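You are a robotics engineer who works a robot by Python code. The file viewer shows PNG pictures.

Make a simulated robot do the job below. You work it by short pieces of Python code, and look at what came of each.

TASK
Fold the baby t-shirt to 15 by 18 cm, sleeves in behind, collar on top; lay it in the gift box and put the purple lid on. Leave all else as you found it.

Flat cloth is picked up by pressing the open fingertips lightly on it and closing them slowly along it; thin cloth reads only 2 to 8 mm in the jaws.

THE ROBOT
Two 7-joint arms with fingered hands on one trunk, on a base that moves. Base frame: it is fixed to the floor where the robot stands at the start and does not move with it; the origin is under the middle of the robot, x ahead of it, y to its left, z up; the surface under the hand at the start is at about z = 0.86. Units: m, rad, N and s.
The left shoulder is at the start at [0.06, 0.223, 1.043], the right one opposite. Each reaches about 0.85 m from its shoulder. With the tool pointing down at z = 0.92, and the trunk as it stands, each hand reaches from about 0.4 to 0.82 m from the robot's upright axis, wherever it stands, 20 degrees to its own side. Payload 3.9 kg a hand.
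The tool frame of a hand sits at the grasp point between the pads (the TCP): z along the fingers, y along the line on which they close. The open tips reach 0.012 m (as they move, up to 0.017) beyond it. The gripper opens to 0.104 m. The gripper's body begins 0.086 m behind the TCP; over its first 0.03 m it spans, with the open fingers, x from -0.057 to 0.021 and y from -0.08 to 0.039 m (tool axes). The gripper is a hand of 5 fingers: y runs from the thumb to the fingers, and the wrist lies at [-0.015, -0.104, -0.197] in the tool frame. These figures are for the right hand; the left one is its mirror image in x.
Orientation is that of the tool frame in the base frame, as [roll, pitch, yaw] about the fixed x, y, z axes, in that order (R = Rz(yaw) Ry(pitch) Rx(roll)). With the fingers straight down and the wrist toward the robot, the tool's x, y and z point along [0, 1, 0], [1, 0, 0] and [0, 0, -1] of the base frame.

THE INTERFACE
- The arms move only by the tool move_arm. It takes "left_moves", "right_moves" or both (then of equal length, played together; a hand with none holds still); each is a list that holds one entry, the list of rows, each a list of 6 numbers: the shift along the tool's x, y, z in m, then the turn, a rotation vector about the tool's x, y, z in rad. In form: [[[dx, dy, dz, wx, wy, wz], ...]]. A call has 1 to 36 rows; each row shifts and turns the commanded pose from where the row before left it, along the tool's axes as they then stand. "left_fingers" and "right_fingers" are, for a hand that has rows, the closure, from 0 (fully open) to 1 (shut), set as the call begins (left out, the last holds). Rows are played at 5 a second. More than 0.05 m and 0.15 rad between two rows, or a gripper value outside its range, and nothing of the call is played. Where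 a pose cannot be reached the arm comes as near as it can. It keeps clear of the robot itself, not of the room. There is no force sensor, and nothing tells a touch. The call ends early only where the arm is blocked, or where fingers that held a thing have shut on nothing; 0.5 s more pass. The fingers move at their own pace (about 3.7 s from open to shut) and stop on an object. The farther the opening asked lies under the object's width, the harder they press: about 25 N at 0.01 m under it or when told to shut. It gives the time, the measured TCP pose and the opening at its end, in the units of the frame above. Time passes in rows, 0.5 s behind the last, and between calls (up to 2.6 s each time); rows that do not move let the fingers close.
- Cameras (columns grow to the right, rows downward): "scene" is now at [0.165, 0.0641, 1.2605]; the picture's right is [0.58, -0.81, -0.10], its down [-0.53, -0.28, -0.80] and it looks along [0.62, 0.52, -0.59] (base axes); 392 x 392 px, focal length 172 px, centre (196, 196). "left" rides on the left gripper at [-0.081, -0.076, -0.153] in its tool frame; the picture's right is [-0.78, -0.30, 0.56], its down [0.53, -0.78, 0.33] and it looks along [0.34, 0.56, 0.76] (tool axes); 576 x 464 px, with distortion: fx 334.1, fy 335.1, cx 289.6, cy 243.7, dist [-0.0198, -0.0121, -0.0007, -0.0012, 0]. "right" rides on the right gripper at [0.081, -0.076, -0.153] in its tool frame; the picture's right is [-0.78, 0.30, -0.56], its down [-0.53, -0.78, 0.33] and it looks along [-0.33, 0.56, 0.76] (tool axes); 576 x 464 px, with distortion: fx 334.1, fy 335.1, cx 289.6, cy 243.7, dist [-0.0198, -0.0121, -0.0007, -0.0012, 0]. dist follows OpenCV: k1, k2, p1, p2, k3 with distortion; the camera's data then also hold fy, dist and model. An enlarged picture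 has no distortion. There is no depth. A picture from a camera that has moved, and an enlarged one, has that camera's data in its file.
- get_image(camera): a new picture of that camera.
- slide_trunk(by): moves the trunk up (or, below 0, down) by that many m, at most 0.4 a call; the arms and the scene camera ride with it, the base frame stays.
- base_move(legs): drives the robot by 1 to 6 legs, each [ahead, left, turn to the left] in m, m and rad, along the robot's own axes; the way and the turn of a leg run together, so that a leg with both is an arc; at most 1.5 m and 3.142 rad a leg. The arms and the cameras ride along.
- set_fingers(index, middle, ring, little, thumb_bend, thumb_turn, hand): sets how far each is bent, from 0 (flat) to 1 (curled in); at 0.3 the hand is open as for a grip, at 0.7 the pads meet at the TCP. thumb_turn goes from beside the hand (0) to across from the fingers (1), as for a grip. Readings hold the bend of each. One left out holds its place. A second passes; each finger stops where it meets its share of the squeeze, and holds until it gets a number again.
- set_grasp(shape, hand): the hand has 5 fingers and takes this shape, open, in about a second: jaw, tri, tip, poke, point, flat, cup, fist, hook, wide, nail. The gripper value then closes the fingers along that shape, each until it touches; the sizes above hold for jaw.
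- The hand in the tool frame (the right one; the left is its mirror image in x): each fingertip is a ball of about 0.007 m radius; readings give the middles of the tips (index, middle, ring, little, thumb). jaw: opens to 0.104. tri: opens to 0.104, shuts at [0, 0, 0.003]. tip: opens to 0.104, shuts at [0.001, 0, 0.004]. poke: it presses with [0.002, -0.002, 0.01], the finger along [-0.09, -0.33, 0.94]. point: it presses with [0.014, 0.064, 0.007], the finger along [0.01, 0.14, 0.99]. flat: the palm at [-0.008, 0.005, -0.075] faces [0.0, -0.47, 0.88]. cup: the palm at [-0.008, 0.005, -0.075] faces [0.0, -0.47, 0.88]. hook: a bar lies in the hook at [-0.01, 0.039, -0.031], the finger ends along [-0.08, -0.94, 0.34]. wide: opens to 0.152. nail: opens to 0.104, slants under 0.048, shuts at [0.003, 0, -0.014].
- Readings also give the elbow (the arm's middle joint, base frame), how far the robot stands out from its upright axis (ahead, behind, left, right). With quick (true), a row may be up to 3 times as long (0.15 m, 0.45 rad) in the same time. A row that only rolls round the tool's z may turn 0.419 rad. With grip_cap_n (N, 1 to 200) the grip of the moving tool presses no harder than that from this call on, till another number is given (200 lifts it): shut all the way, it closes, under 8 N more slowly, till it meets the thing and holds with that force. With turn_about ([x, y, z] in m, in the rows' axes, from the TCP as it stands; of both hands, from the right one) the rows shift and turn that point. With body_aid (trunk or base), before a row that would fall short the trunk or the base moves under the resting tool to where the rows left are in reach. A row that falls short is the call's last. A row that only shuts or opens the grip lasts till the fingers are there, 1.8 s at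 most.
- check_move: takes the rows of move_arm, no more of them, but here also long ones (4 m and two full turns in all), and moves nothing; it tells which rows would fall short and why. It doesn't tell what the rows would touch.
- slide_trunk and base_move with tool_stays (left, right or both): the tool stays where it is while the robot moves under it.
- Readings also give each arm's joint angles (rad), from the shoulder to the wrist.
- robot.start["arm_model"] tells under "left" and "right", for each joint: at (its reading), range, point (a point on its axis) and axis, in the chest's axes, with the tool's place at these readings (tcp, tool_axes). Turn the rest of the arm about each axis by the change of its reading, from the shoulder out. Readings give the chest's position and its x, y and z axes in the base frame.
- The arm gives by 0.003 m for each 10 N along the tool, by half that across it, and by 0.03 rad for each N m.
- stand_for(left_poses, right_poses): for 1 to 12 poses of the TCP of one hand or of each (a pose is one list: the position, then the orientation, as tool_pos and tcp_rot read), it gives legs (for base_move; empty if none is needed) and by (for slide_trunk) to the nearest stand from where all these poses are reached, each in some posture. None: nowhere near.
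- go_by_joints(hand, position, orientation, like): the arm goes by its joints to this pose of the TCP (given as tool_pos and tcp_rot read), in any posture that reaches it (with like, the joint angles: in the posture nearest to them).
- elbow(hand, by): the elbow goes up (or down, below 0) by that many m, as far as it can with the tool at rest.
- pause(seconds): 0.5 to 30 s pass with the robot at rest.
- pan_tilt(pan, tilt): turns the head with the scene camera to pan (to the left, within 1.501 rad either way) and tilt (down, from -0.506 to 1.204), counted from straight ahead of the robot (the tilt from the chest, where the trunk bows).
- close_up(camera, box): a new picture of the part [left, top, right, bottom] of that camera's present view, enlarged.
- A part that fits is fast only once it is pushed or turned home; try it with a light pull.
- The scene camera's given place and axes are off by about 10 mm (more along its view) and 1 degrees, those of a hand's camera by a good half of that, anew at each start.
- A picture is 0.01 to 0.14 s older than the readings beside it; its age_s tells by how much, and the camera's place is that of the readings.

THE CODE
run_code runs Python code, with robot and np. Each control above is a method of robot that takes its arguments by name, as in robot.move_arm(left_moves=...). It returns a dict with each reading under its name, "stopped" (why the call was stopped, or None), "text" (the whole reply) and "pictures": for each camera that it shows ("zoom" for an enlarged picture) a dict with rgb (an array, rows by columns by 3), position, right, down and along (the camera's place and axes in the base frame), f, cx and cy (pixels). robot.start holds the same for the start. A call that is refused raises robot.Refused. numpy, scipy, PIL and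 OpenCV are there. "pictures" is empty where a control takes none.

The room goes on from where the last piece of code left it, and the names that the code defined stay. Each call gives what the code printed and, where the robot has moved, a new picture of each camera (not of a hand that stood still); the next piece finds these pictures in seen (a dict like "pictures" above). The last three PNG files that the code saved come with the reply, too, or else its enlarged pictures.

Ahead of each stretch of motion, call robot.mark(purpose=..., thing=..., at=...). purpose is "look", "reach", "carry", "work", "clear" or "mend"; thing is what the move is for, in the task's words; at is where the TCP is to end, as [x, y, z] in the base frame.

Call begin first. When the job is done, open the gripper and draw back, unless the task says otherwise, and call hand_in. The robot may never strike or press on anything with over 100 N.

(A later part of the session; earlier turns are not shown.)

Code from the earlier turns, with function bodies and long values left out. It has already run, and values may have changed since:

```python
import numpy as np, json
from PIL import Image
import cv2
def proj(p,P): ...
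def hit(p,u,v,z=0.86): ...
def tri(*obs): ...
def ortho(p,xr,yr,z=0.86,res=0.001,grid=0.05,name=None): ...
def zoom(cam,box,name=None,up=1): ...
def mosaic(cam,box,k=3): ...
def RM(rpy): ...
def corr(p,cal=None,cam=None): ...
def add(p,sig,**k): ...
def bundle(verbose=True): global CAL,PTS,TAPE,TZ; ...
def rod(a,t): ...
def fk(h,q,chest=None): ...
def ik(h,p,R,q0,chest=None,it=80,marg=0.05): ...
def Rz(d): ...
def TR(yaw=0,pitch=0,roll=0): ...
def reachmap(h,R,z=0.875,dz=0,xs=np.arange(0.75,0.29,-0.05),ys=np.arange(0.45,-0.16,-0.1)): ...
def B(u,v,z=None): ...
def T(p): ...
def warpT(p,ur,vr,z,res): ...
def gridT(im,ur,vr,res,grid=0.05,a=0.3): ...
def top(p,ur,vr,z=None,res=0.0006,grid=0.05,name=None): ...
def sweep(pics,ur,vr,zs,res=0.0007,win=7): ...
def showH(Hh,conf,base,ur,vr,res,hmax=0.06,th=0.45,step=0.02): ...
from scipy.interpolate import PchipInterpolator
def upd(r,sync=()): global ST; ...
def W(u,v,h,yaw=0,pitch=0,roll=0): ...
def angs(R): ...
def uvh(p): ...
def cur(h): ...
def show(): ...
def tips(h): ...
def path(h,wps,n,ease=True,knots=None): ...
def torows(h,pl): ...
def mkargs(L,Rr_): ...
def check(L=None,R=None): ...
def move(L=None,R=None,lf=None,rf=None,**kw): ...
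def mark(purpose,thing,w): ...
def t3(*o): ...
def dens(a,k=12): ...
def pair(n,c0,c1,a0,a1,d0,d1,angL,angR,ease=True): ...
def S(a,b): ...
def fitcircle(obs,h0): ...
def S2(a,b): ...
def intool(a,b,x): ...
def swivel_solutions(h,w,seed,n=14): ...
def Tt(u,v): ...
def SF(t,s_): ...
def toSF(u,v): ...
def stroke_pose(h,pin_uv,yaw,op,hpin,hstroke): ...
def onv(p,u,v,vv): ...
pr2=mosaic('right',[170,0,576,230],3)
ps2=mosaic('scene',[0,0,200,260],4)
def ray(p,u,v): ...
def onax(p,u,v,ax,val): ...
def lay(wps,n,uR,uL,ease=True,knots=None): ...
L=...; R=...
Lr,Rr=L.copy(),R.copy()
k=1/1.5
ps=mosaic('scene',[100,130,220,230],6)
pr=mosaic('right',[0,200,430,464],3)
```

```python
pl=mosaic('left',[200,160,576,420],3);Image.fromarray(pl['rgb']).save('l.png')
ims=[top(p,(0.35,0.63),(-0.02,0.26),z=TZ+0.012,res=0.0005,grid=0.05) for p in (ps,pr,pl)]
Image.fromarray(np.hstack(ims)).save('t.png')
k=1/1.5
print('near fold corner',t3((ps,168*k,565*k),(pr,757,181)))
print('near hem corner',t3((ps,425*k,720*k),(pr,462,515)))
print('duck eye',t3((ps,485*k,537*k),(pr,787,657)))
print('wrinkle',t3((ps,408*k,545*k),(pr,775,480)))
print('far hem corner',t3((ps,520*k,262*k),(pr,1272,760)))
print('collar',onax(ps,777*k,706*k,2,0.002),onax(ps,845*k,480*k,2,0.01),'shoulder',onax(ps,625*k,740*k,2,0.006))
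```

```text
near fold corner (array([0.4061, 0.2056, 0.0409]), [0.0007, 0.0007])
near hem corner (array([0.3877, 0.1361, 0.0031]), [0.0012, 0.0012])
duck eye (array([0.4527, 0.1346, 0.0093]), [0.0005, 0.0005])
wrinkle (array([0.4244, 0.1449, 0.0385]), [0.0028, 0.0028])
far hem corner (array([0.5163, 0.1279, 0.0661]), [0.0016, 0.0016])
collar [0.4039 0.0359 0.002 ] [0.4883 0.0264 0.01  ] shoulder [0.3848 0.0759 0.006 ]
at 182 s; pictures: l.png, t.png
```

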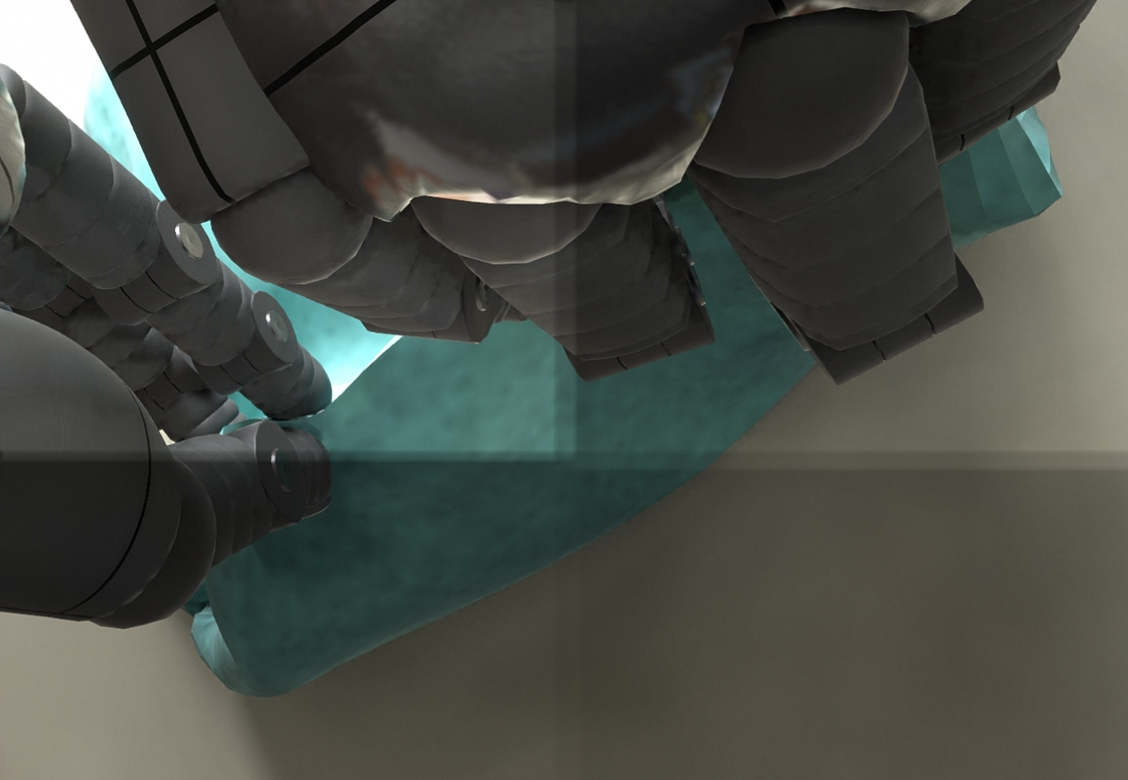

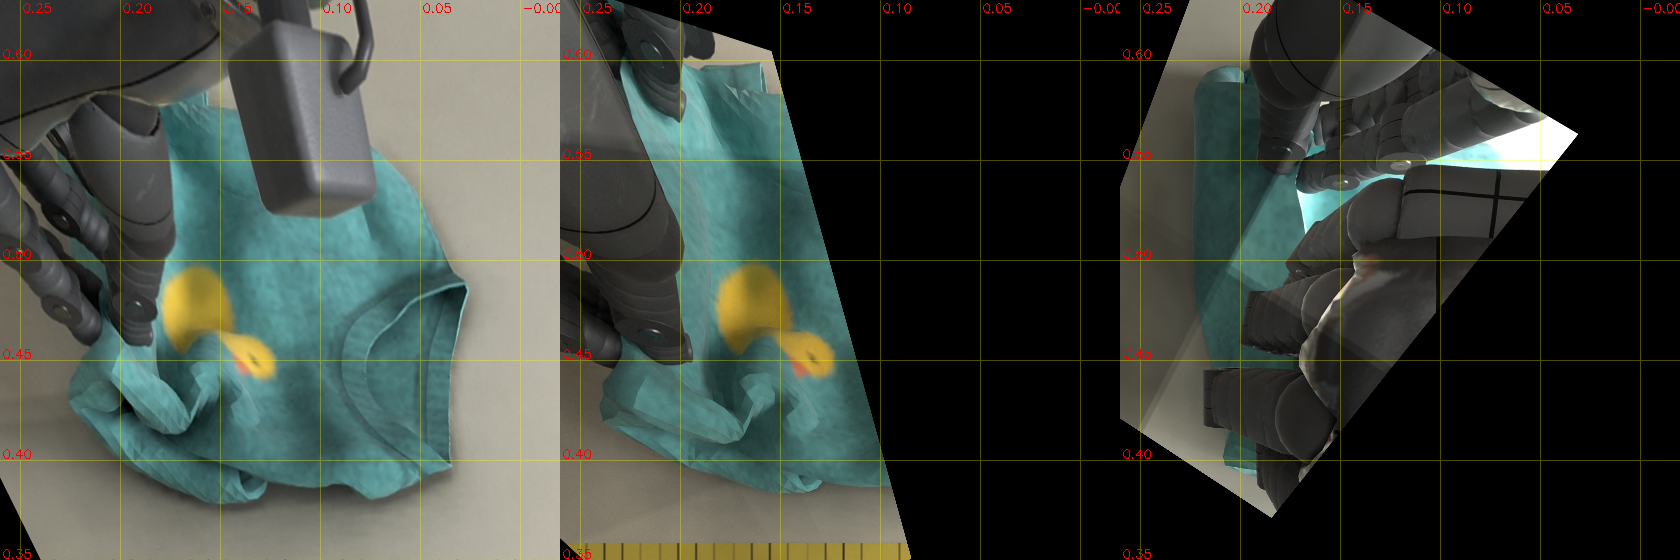

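```python
def pairpath(wps,n,knots=None,ease=True):
    """wps rows: cu,cv,h,angle,spacing,yawL,pitchL,yawR,pitchR"""
    l,r=cur('left'),cur('right');c=(l[:3]+r[:3])/2;d=l[:2]-r[:2]
    Pw=np.array([[*c,np.degrees(np.arctan2(d[1],d[0])),np.linalg.norm(d),l[3],l[4],r[3],r[4]]]+[list(w) for w in wps],float)
    if knots is None:
        s=np.linalg.norm(np.diff(Pw[:,:3],axis=0),axis=1)+1e-4;knots=np.concatenate([[0],np.cumsum(s)])/s.sum()
    t=np.arange(1,n+1)/n
    if ease:t=0.45*t+0.55*(0.5-0.5*np.cos(np.pi*t))
    Q=PchipInterpolator(knots,Pw)(np.clip(t,0,1));a=np.radians(Q[:,3]);off=np.stack([np.cos(a),np.sin(a),0*a],1)*Q[:,4:5]/2
    z=np.zeros((n,1))
    return np.hstack([Q[:,:3]+off,Q[:,5:7],z]),np.hstack([Q[:,:3]-off,Q[:,7:9],z])
L,R=pairpath([(0.475,0.225,0.15,-2,0.101,-92,-10,88,11),(0.468,0.265,0.222,-6,0.101,-95,-4,84,6)],10)
c=check(L,R)
if 'every row is in reach' in c['text']:
    mark('mend','baby t-shirt',R[-1]);r=move(L,R)
    ps=mosaic('scene',[20,70,180,220],5);Image.fromarray(ps['rgb']).save('s.png')
    pr=mosaic('right',[60,200,430,464],3);Image.fromarray(pr['rgb']).save('r.png')
    pl=mosaic('left',[200,160,576,420],3);Image.fromarray(pl['rgb']).save('l.png')
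```

```text
right hand would fall short: row 9, 10 (row 9: the arm would meet the robot's body; short by 0.01 m and 0.017 rad; the last pose is in reach with the trunk moved by 0.1 m; with body_aid the robot looks for a place from which the rows are in reach)
left fingertips at the last pose, as now bent (base frame): [[0.447, 0.355, 1.079], [0.465, 0.36, 1.08], [0.481, 0.364, 1.085], [0.496, 0.363, 1.097], [0.452, 0.37, 1.082]]
right fingertips at the last pose, as now bent (base frame): [[0.346, 0.36, 1.081], [0.362, 0.361, 1.081], [0.38, 0.354, 1.085], [0.396, 0.355, 1.097], [0.353, 0.344, 1.08]]
at 182 s; pictures: scene
```

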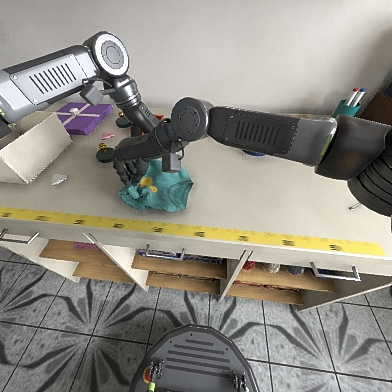

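```python
L,R=pairpath([(0.475,0.222,0.15,-2,0.101,-92,-10,88,17),(0.468,0.258,0.222,-6,0.101,-95,-2,86,15)],10)
c=check(L,R)
if 'every row is in reach' in c['text']:
    mark('mend','baby t-shirt',R[-1]);r=move(L,R)
    ps=mosaic('scene',[20,70,180,220],5);Image.fromarray(ps['rgb']).save('s.png')
    pr=mosaic('right',[60,200,430,464],3);Image.fromarray(pr['rgb']).save('r.png')
    pl=mosaic('left',[200,160,576,420],3);Image.fromarray(pl['rgb']).save('l.png')
```

```text
every row is in reach
left fingertips at the last pose, as now bent (base frame): [[0.449, 0.348, 1.08], [0.466, 0.353, 1.08], [0.482, 0.357, 1.085], [0.497, 0.357, 1.097], [0.453, 0.363, 1.082]]
right fingertips at the last pose, as now bent (base frame): [[0.347, 0.353, 1.082], [0.363, 0.355, 1.082], [0.381, 0.348, 1.085], [0.397, 0.348, 1.096], [0.354, 0.338, 1.079]]
left uvh [0.5172 0.2526 0.2222] ang [-95.   -1.9   0.2] err [-1.  -0.1  0.2] w 0.0 jaw q [2.126, 0.597, -1.431, 0.716, 2.168, -1.925, -1.26] elbow [0.266 0.36  0.29 ]
right uvh [0.4178 0.2641 0.2228] ang [86.1 15.   0.1] err [0.1 0.8 0.8] w 0.0 jaw q [2.168, -0.244, -1.494, 0.88, 2.224, -0.944, -0.391] elbow [ 0.29  -0.155  0.312]
stopped None clock 183.9 chest [-0.031 -0.028  0.189]
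at 186 s; pictures: scene, right, left, s.png, r.png, l.png
```

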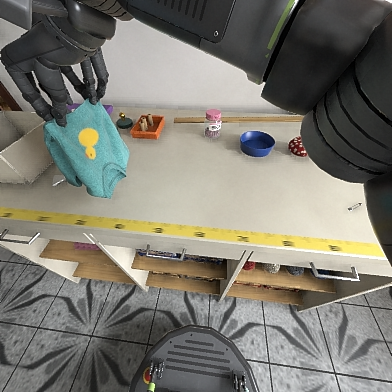

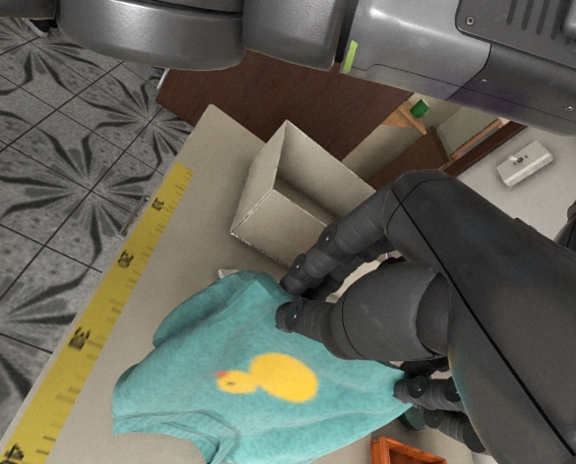

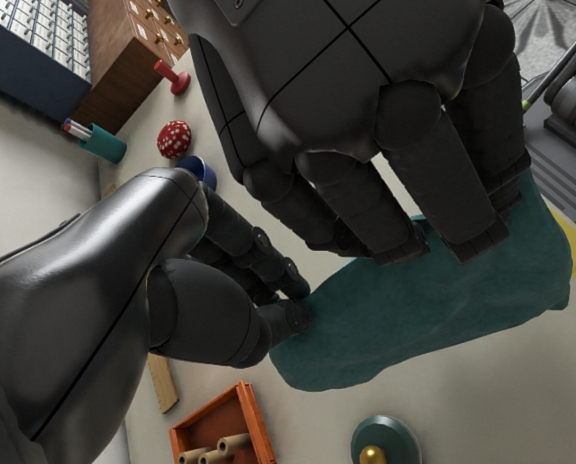

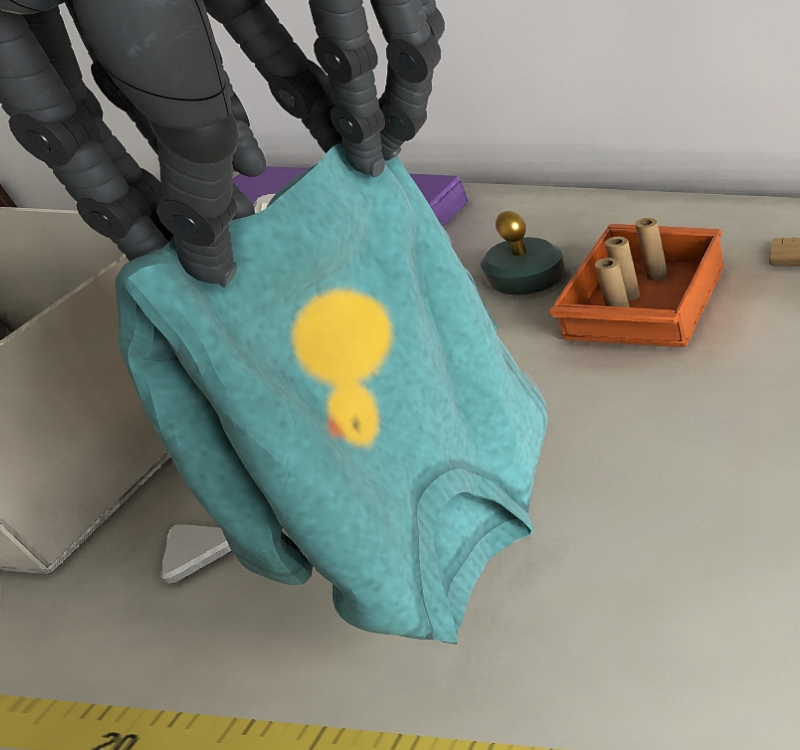

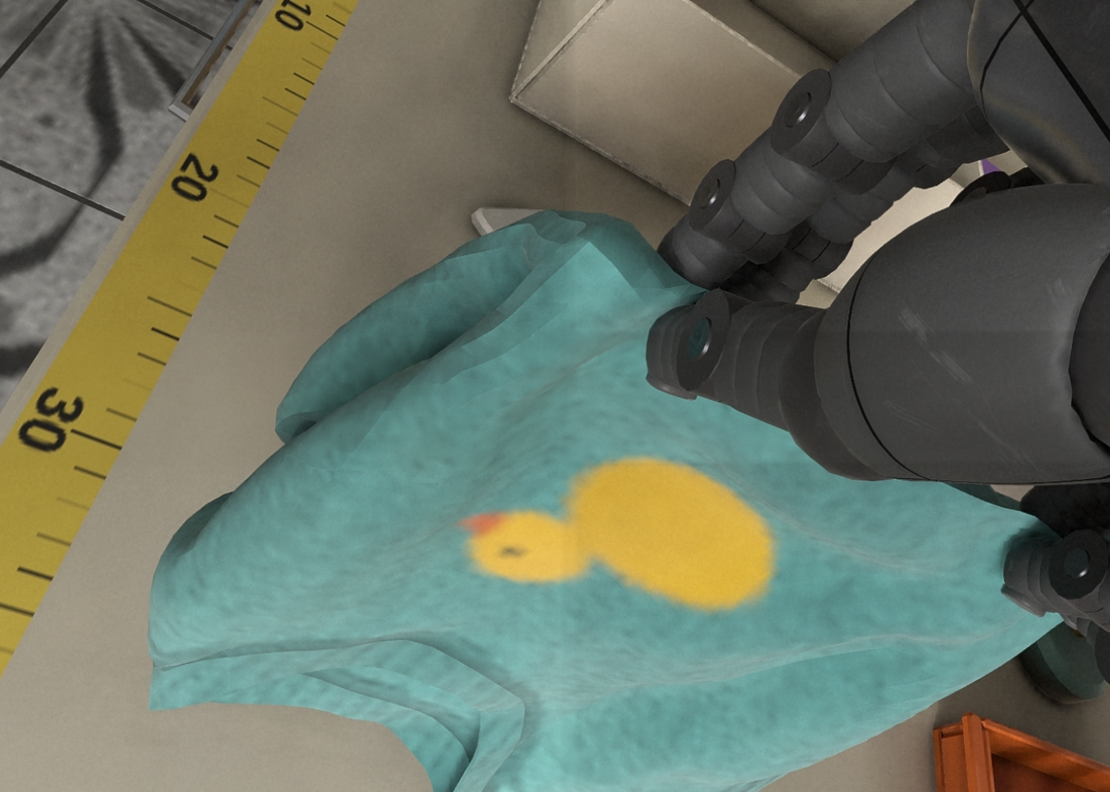

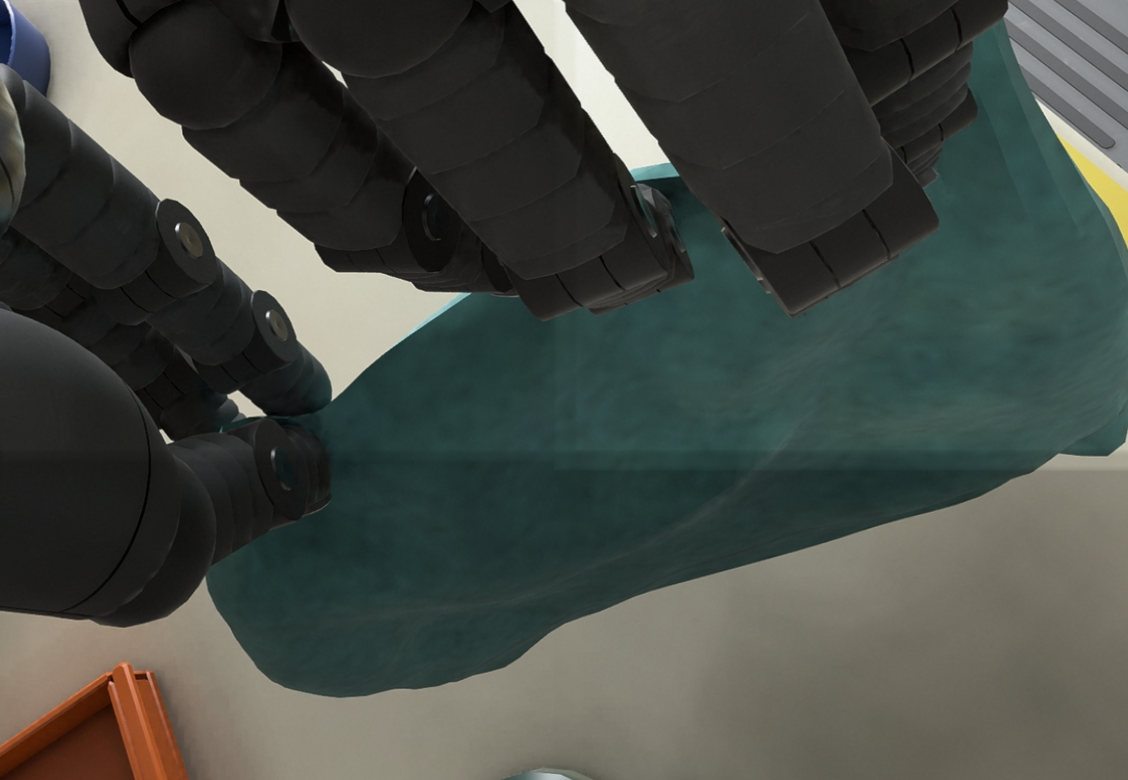

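```python
L,R=pairpath([(0.468,0.228,0.198,-8,0.101,-97,-2,83,13),(0.467,0.18,0.172,-11,0.101,-99,-2,80,10),(0.466,0.11,0.118,-14,0.101,-101,-2,77,7),(0.466,0.045,0.055,-14,0.101,-101,-3,76,4),(0.466,0.008,0.024,-14,0.101,-101,-4,76,3)],18)
print(np.round((L[:,:3]+R[:,:3])/2,3))
c=check(L,R)
if 'every row is in reach' in c['text']:
    Lr,Rr=L.copy(),R.copy()
    mark('mend','baby t-shirt',R[-1]);r=move(L[:9],R[:9])
    ps=mosaic('scene',[70,110,210,230],6);Image.fromarray(ps['rgb']).save('s.png')
```

```text
[[0.468 0.251 0.216]
 [0.468 0.242 0.208]
 [0.468 0.23  0.199]
 [0.468 0.216 0.191]
 [0.467 0.199 0.182]
 [0.467 0.181 0.173]
 [0.467 0.163 0.16 ]
 [0.466 0.144 0.147]
 [0.466 0.126 0.132]
 [0.466 0.109 0.117]
 [0.466 0.092 0.101]
 [0.466 0.076 0.086]
 [0.466 0.062 0.071]
 [0.466 0.048 0.058]
 [0.466 0.036 0.047]
 [0.466 0.025 0.037]
 [0.466 0.015 0.03 ]
 [0.466 0.008 0.024]]
every row is in reach
left fingertips at the last pose, as now bent (base frame): [[0.499, 0.097, 0.881], [0.517, 0.1, 0.881], [0.533, 0.103, 0.886], [0.548, 0.1, 0.898], [0.505, 0.111, 0.884]]
right fingertips at the last pose, as now bent (base frame): [[0.398, 0.116, 0.882], [0.414, 0.115, 0.882], [0.431, 0.105, 0.886], [0.447, 0.105, 0.898], [0.403, 0.1, 0.882]]
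left uvh [0.5153 0.113  0.1328] ang [-1.01e+02 -2.10e+00  1.00e-01] err [ 0.1 -1.3  1. ] w 0.0 jaw q [1.986, 0.539, -1.482, 1.084, 2.215, -1.593, -1.11] elbow [0.289 0.344 0.251]
right uvh [0.4177 0.138  0.1318] ang [77.7  7.8  0.2] err [ 0.7 -0.2  0. ] w 0.0 jaw q [2.211, 0.138, -1.745, 1.482, 2.105, -0.735, -0.098] elbow [ 0.301 -0.279  0.323]
stopped None clock 187.8 chest [-0.03  -0.03   0.187]
at 188 s; pictures: scene, right, left, s.png
```

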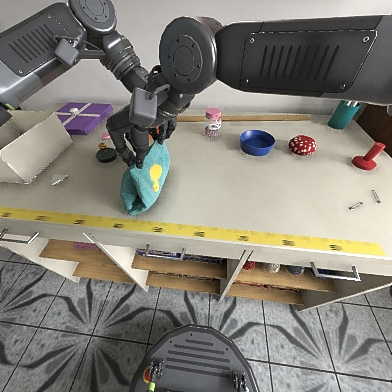

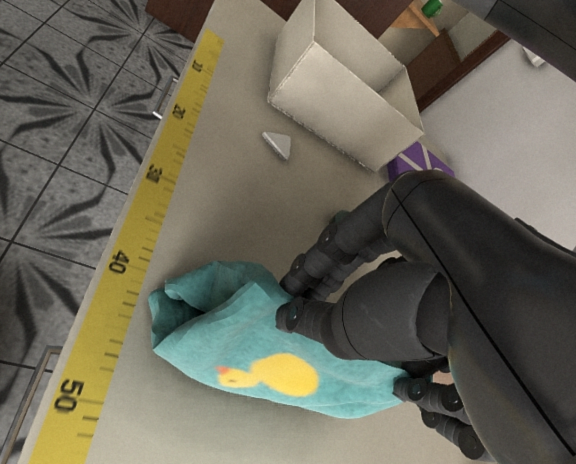

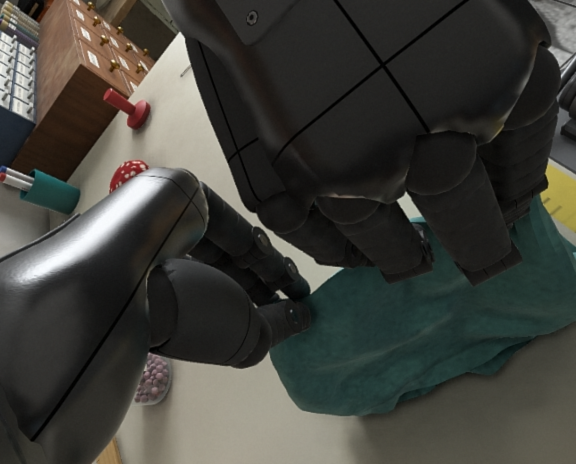

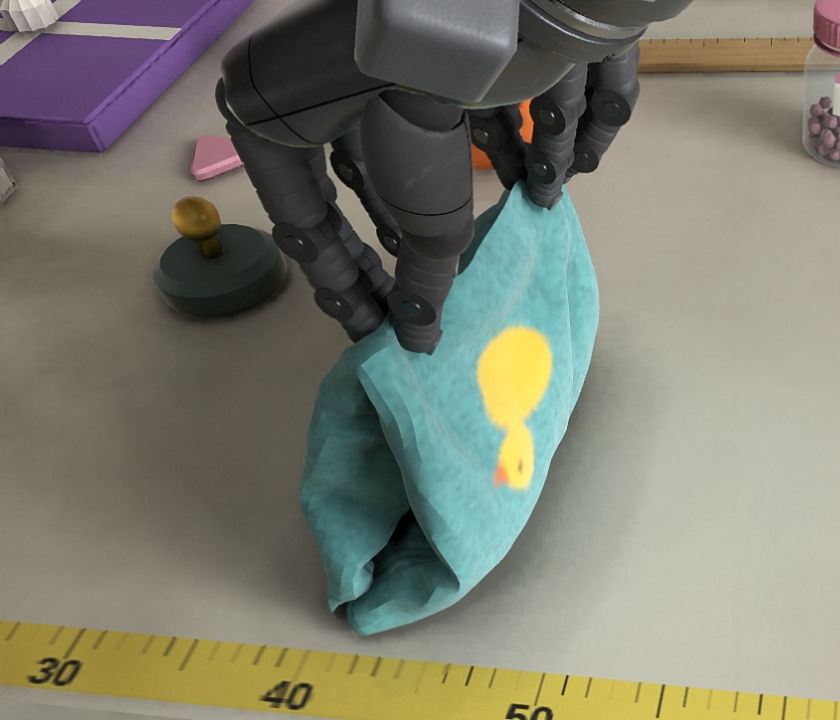

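```python
r=move(Lr[9:],Rr[9:])
ps=mosaic('scene',[90,130,230,235],6);Image.fromarray(ps['rgb']).save('s.png')
pr=mosaic('right',[60,60,430,400],3);Image.fromarray(pr['rgb']).save('r.png')
Image.fromarray(np.hstack([top(p,(0.34,0.64),(-0.04,0.26),z=TZ+0.015,res=0.0005,grid=0.05) for p in (ps,pr)])).save('t.png')
```

```text
left uvh [ 0.5151 -0.0048  0.0238] ang [-1.009e+02 -3.800e+00  1.000e-01] err [ 0.1 -0.6 -0.2] w 0.0 jaw q [1.836, 0.347, -1.567, 1.148, 2.112, -1.304, -1.009] elbow [0.32  0.285 0.209]
right uvh [0.4172 0.0198 0.0246] ang [76.1  3.3  0. ] err [ 0.2 -0.4  0.6] w 0.0 jaw q [2.126, 0.422, -1.929, 1.785, 1.946, -0.616, -0.112] elbow [ 0.294 -0.371  0.288]
stopped None clock 191.2 chest [-0.03  -0.031  0.188]
at 191 s; pictures: scene, right, left, s.png, r.png, t.png
```

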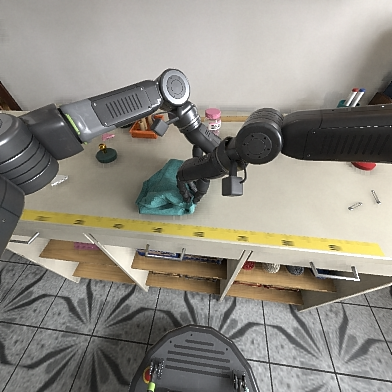

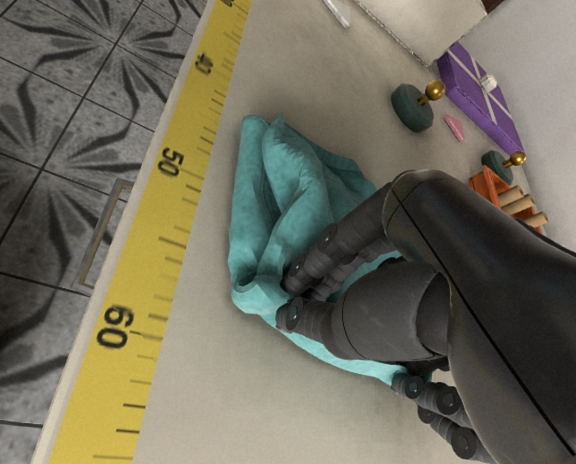

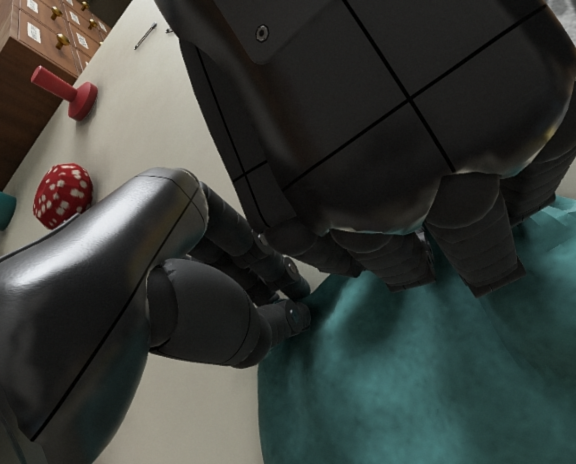

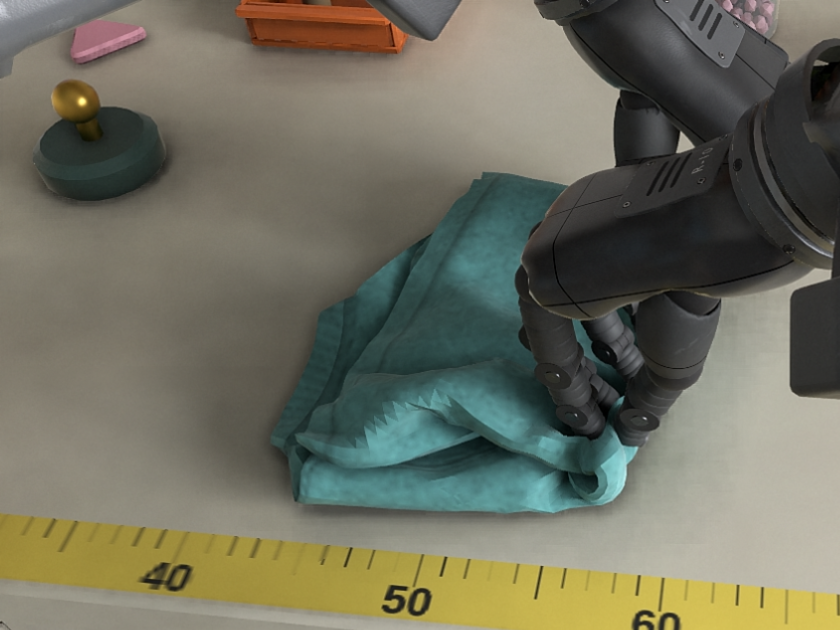

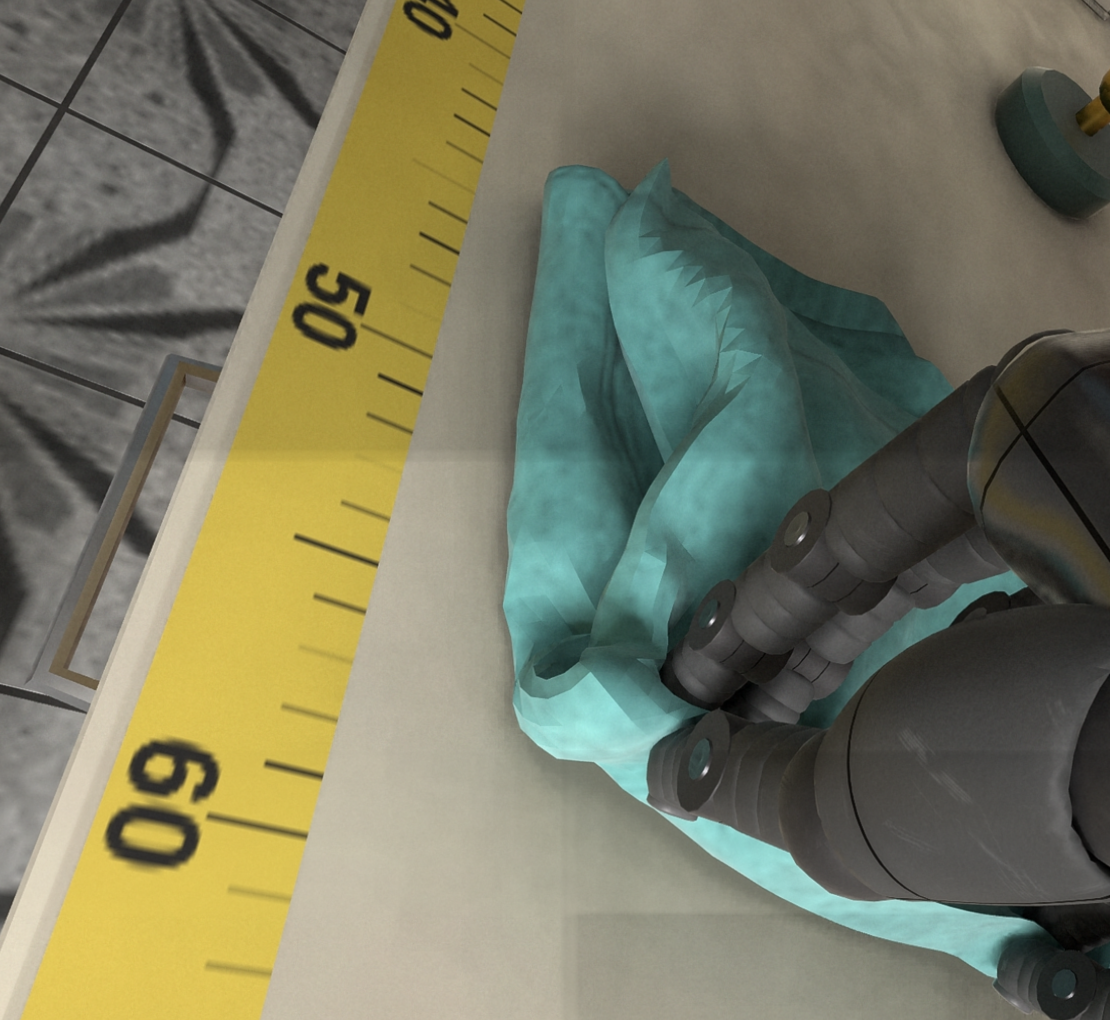

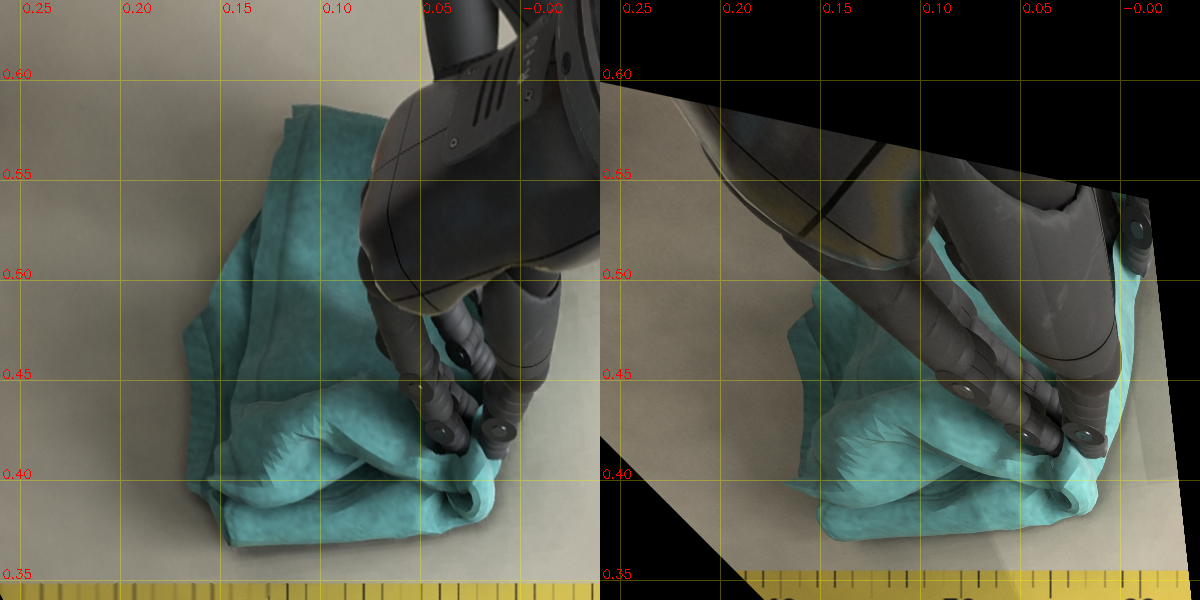

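```python
l,r_=cur('left'),cur('right')
L=np.vstack([np.tile(l,(3,1)),path('left',[l+[0,0,0.045,0,0,0],[0.545,0.05,0.10,-90,2,0],[0.565,0.085,0.105,-80,5,0]],10)])
R=np.vstack([np.tile(r_,(3,1)),path('right',[r_+[0,0,0.045,0,0,0],[0.41,0.08,0.10,74,6,0],[0.405,0.12,0.105,72,8,0]],10)])
c=check(L,R)
if 'every row is in reach' in c['text']:
    mark('reach','baby t-shirt',R[-1]);r=move(L,R,lf=0.66,rf=0.66)
    ps=mosaic('scene',[90,130,230,235],6);Image.fromarray(ps['rgb']).save('s.png')
    pr=mosaic('right',[0,200,576,464],3);pl=mosaic('left',[0,200,576,464],3)
    Image.fromarray(np.hstack([top(p,(0.34,0.64),(-0.05,0.22),z=TZ+0.015,res=0.0005,grid=0.05) for p in (ps,pr,pl)])).save('t.png')
```

```text
every row is in reach
left fingertips at the last pose, as now bent (base frame): [[0.531, 0.192, 0.963], [0.547, 0.202, 0.963], [0.561, 0.21, 0.968], [0.575, 0.215, 0.98], [0.532, 0.208, 0.964]]
right fingertips at the last pose, as now bent (base frame): [[0.367, 0.211, 0.964], [0.382, 0.209, 0.964], [0.398, 0.198, 0.967], [0.414, 0.196, 0.979], [0.371, 0.195, 0.963]]
left uvh [0.5647 0.0846 0.1058] ang [-79.9   5.1  -0.1] err [-0.3 -0.4  0.8] w 0.0364 jaw q [1.913, 0.538, -1.491, 1.079, 2.168, -1.288, -0.866] elbow [0.294 0.344 0.231]
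right uvh [0.4054 0.1205 0.1052] ang [72.1  8.1  0.2] err [0.4 0.5 0.2] w 0.0371 jaw q [2.281, 0.185, -1.878, 1.656, 1.995, -0.571, 0.131] elbow [ 0.289 -0.295  0.342]
stopped None clock 195.8 chest [-0.03  -0.03   0.188]
at 196 s; pictures: scene, right, left, s.png, t.png
```

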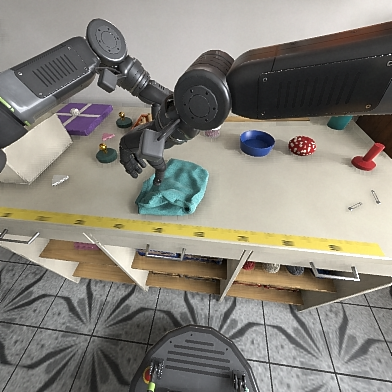

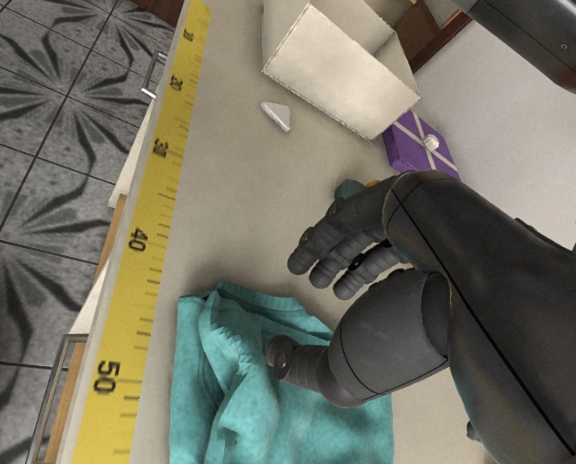

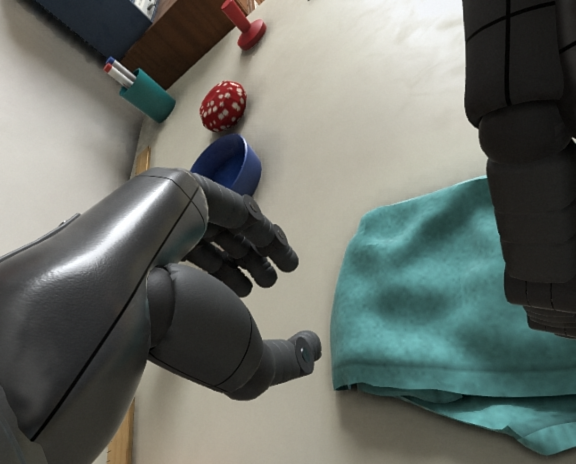

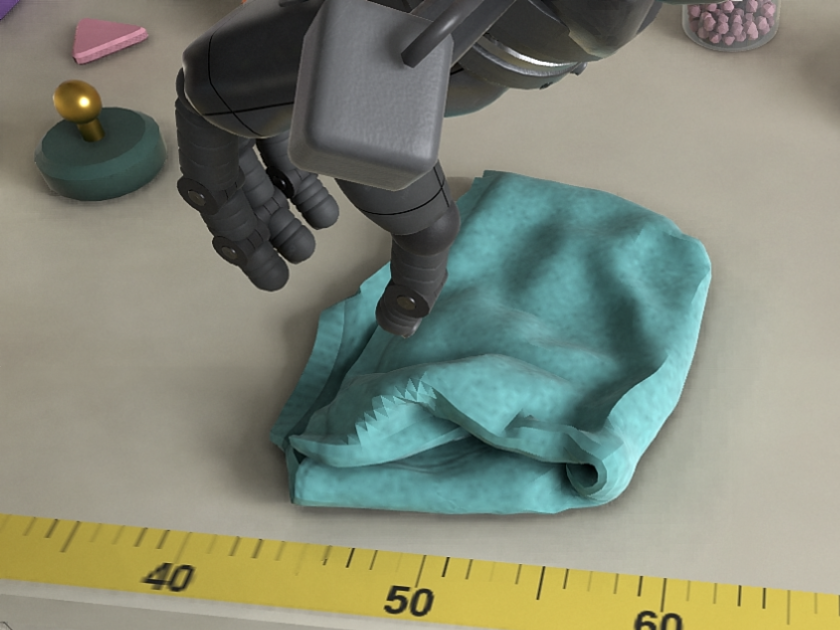

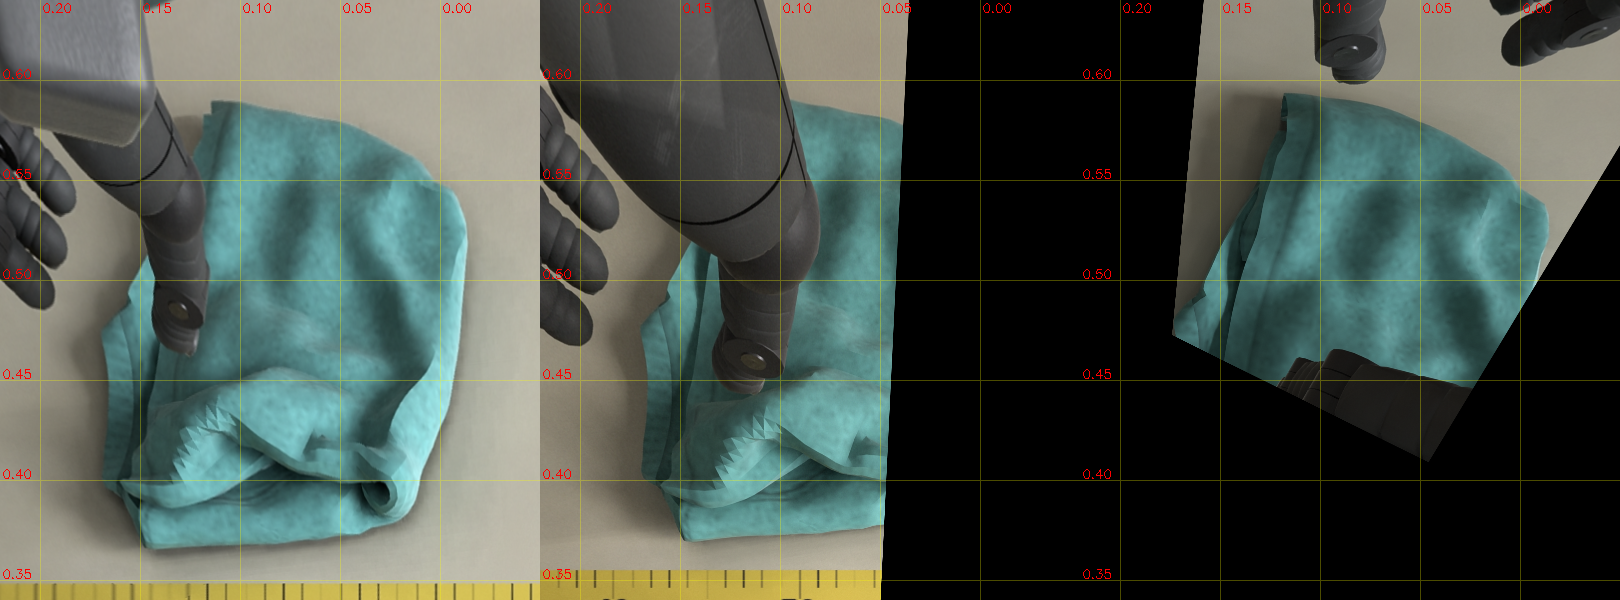

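```python
zr=zoom('right',[160,270,300,383],'zr.png',1.7);zr['cam']='right'
zl=zoom('left',[315,330,481,464],'zl.png',1.7);zl['cam']='left'
zs=zoom('scene',[128,175,188,235],'zs.png',2.5);zs['cam']='scene'
```

```text
at 196 s; pictures: zr.png, zl.png, zs.png
```

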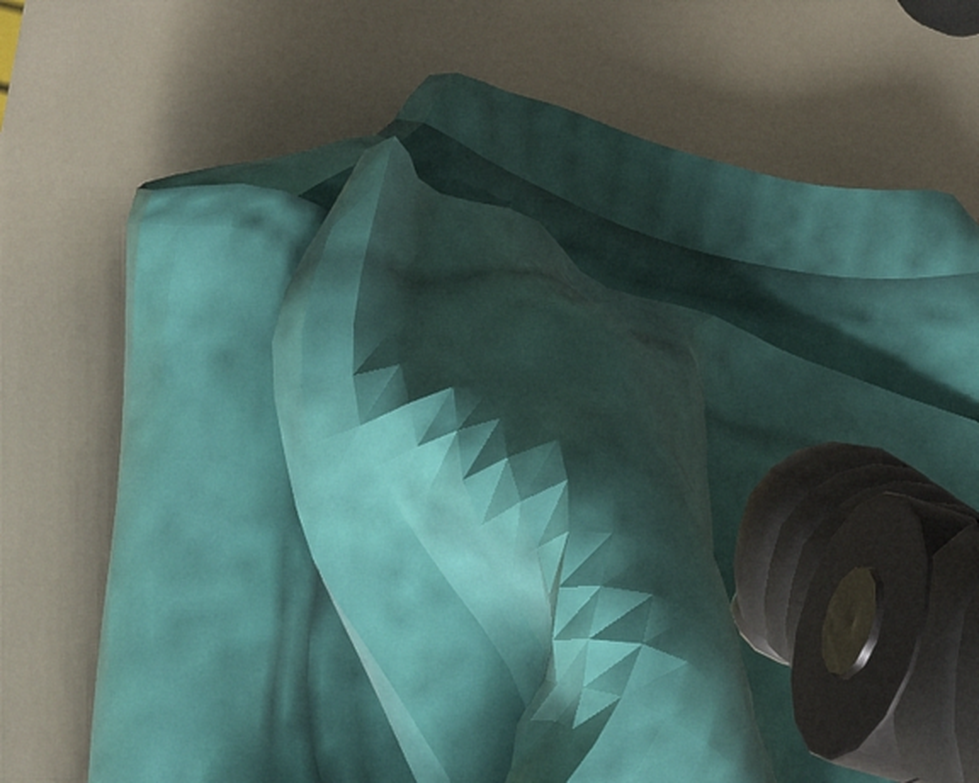

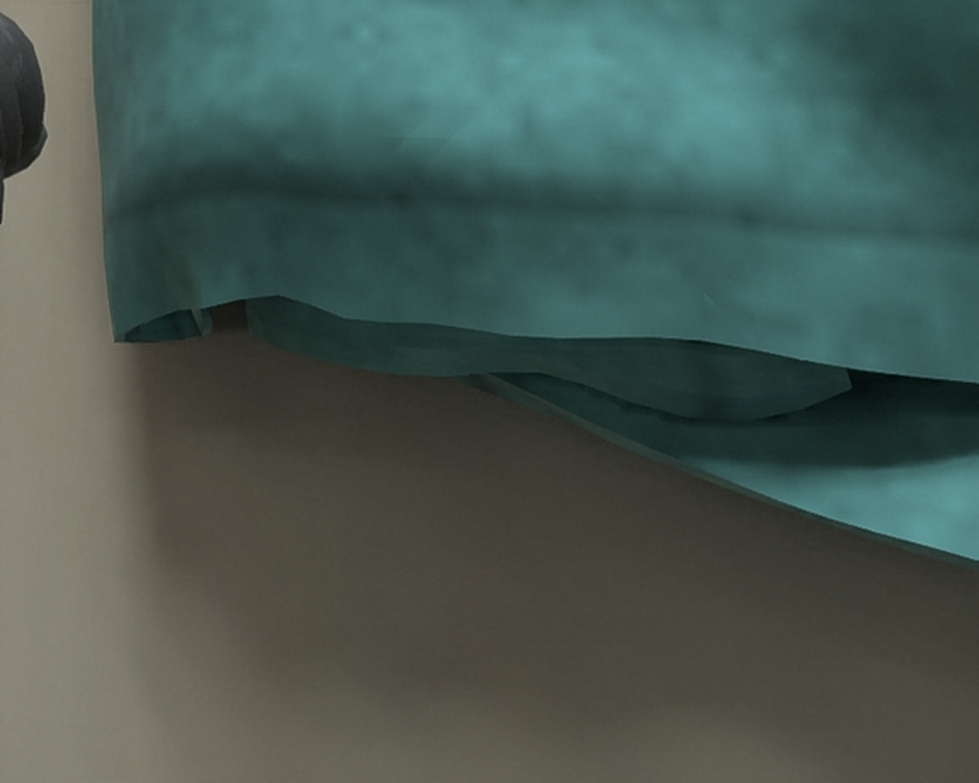

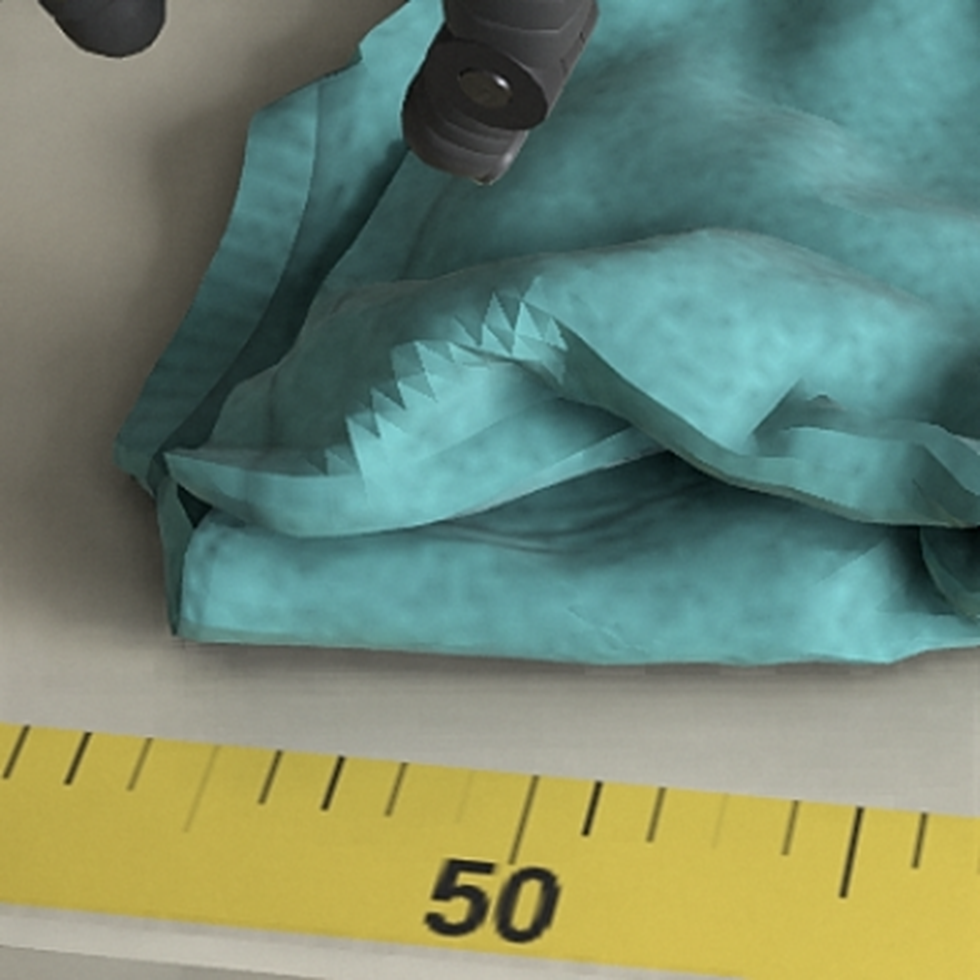

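```python
a,b=1/2.5,1/1.7
print('near hem corner',t3((zs,165*a,452*a),(zr,395*b,137*b)))
print('zig1',t3((zs,348*a,420*a),(zr,400*b,365*b)),'zig2',t3((zs,395*a,347*a),(zr,556*b,441*b)),'zig3',t3((zs,541*a,277*a),(zr,688*b,661*b)))
print('bulge',t3((zs,320*a,537*a),(zr,275*b,345*b)))
print('shoulder corner',t3((zs,173*a,633*a),(zr,138*b,187*b)),'collar tip',t3((zs,115*a,445*a),(zr,432*b,76*b)))
print('far hem corner',t3((ps,483,171),(zl,115*b,342*b)))
ur,vr=(0.35,0.61),(-0.03,0.19);res=0.0004
Hh,cf=sweep([ps,pr],ur,vr,TZ+np.arange(0,0.065,0.001),res,9)
base=warpT(corr(ps),ur,vr,TZ+0.025,res)
Hh2,cf2=sweep([ps,pl],ur,vr,TZ+np.arange(0,0.065,0.001),res,9)
Image.fromarray(np.hstack([showH(Hh,cf,base,ur,vr,res,step=0.01,th=0.5),showH(Hh2,cf2,base,ur,vr,res,step=0.01,th=0.5)])).save('h.png')
```

```text
near hem corner (array([0.394 , 0.1563, 0.0231]), [0.0, 0.0])
zig1 (array([0.3883, 0.123 , 0.0427]), [0.0015, 0.0015]) zig2 (array([0.4094, 0.1222, 0.0345]), [0.0003, 0.0003]) zig3 (array([0.4236, 0.102 , 0.0374]), [0.0, 0.0])
bulge (array([0.3868, 0.133 , 0.0143]), [0.0013, 0.0013])
shoulder corner (array([0.3727, 0.1522, 0.0056]), [0.0003, 0.0003]) collar tip (array([0.4032, 0.1706, 0.0112]), [0.0002, 0.0002])
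far hem corner (array([0.5965, 0.1174, 0.0091]), [0.0003, 0.0003])
at 196 s; pictures: h.png
```

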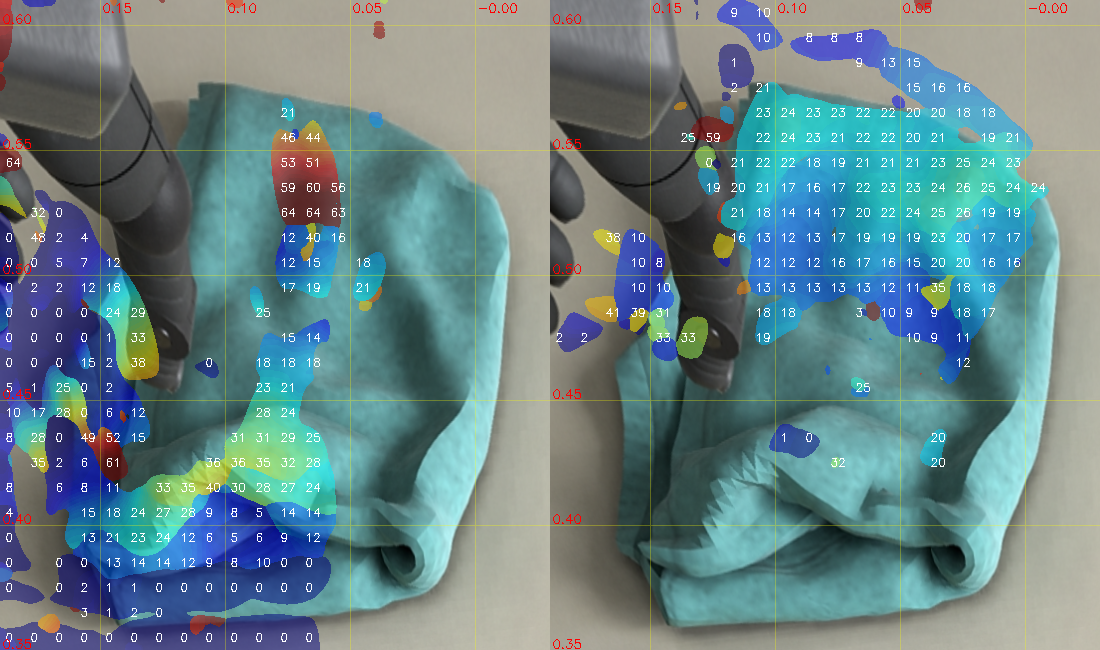

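```python
gl=[0.582,0.104,0.0125,-85,0,0];gr=[0.402,0.138,0.024,85,0,0]
L=path('left',[[0.581,0.103,0.055,-84,1,0],gl],8);R=path('right',[[0.402,0.137,0.062,83,1,0],gr],8)
c=check(L,R)
if 'every row is in reach' in c['text']:
    mark('reach','baby t-shirt',gr);r=move(L,R,lf=0.6,rf=0.6)
    print(tips('left').round(3),tips('right').round(3))
    zr=zoom('right',[200,220,380,365],'zr.png',1.5);zl=zoom('left',[220,230,400,375],'zl.png',1.5);zs=zoom('scene',[118,160,188,230],'zs.png',2.2)
```

```text
every row is in reach
left fingertips at the last pose, as now bent (base frame): [[0.549, 0.196, 0.871], [0.565, 0.202, 0.871], [0.581, 0.206, 0.875], [0.597, 0.207, 0.887], [0.54, 0.247, 0.872]]
right fingertips at the last pose, as now bent (base frame): [[0.356, 0.243, 0.883], [0.373, 0.245, 0.883], [0.389, 0.247, 0.887], [0.404, 0.251, 0.899], [0.368, 0.193, 0.884]]
left uvh [0.5813 0.1033 0.0136] ang [-85.    0.1  -0.2] err [-0.7 -0.7  1.1] w 0.0417 jaw q [1.791, 0.476, -1.543, 0.941, 2.135, -1.302, -1.08] elbow [0.306 0.325 0.195]
right uvh [0.4022 0.1382 0.0241] ang [85.1  0.   0.2] err [0.2 0.2 0.1] w 0.0423 jaw q [2.066, 0.059, -1.843, 1.48, 2.049, -0.723, -0.213] elbow [ 0.319 -0.254  0.28 ]
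stopped None clock 197.8 chest [-0.03  -0.029  0.188]
[[0.578 0.074 0.01 ]
 [0.595 0.076 0.01 ]
 [0.61  0.077 0.013]
 [0.627 0.077 0.025]
 [0.579 0.132 0.01 ]] [[0.399 0.166 0.019]
 [0.415 0.165 0.02 ]
 [0.432 0.165 0.024]
 [0.449 0.164 0.036]
 [0.4   0.109 0.021]]
at 200 s; pictures: scene, right, left, zr.png, zl.png, zs.png
```

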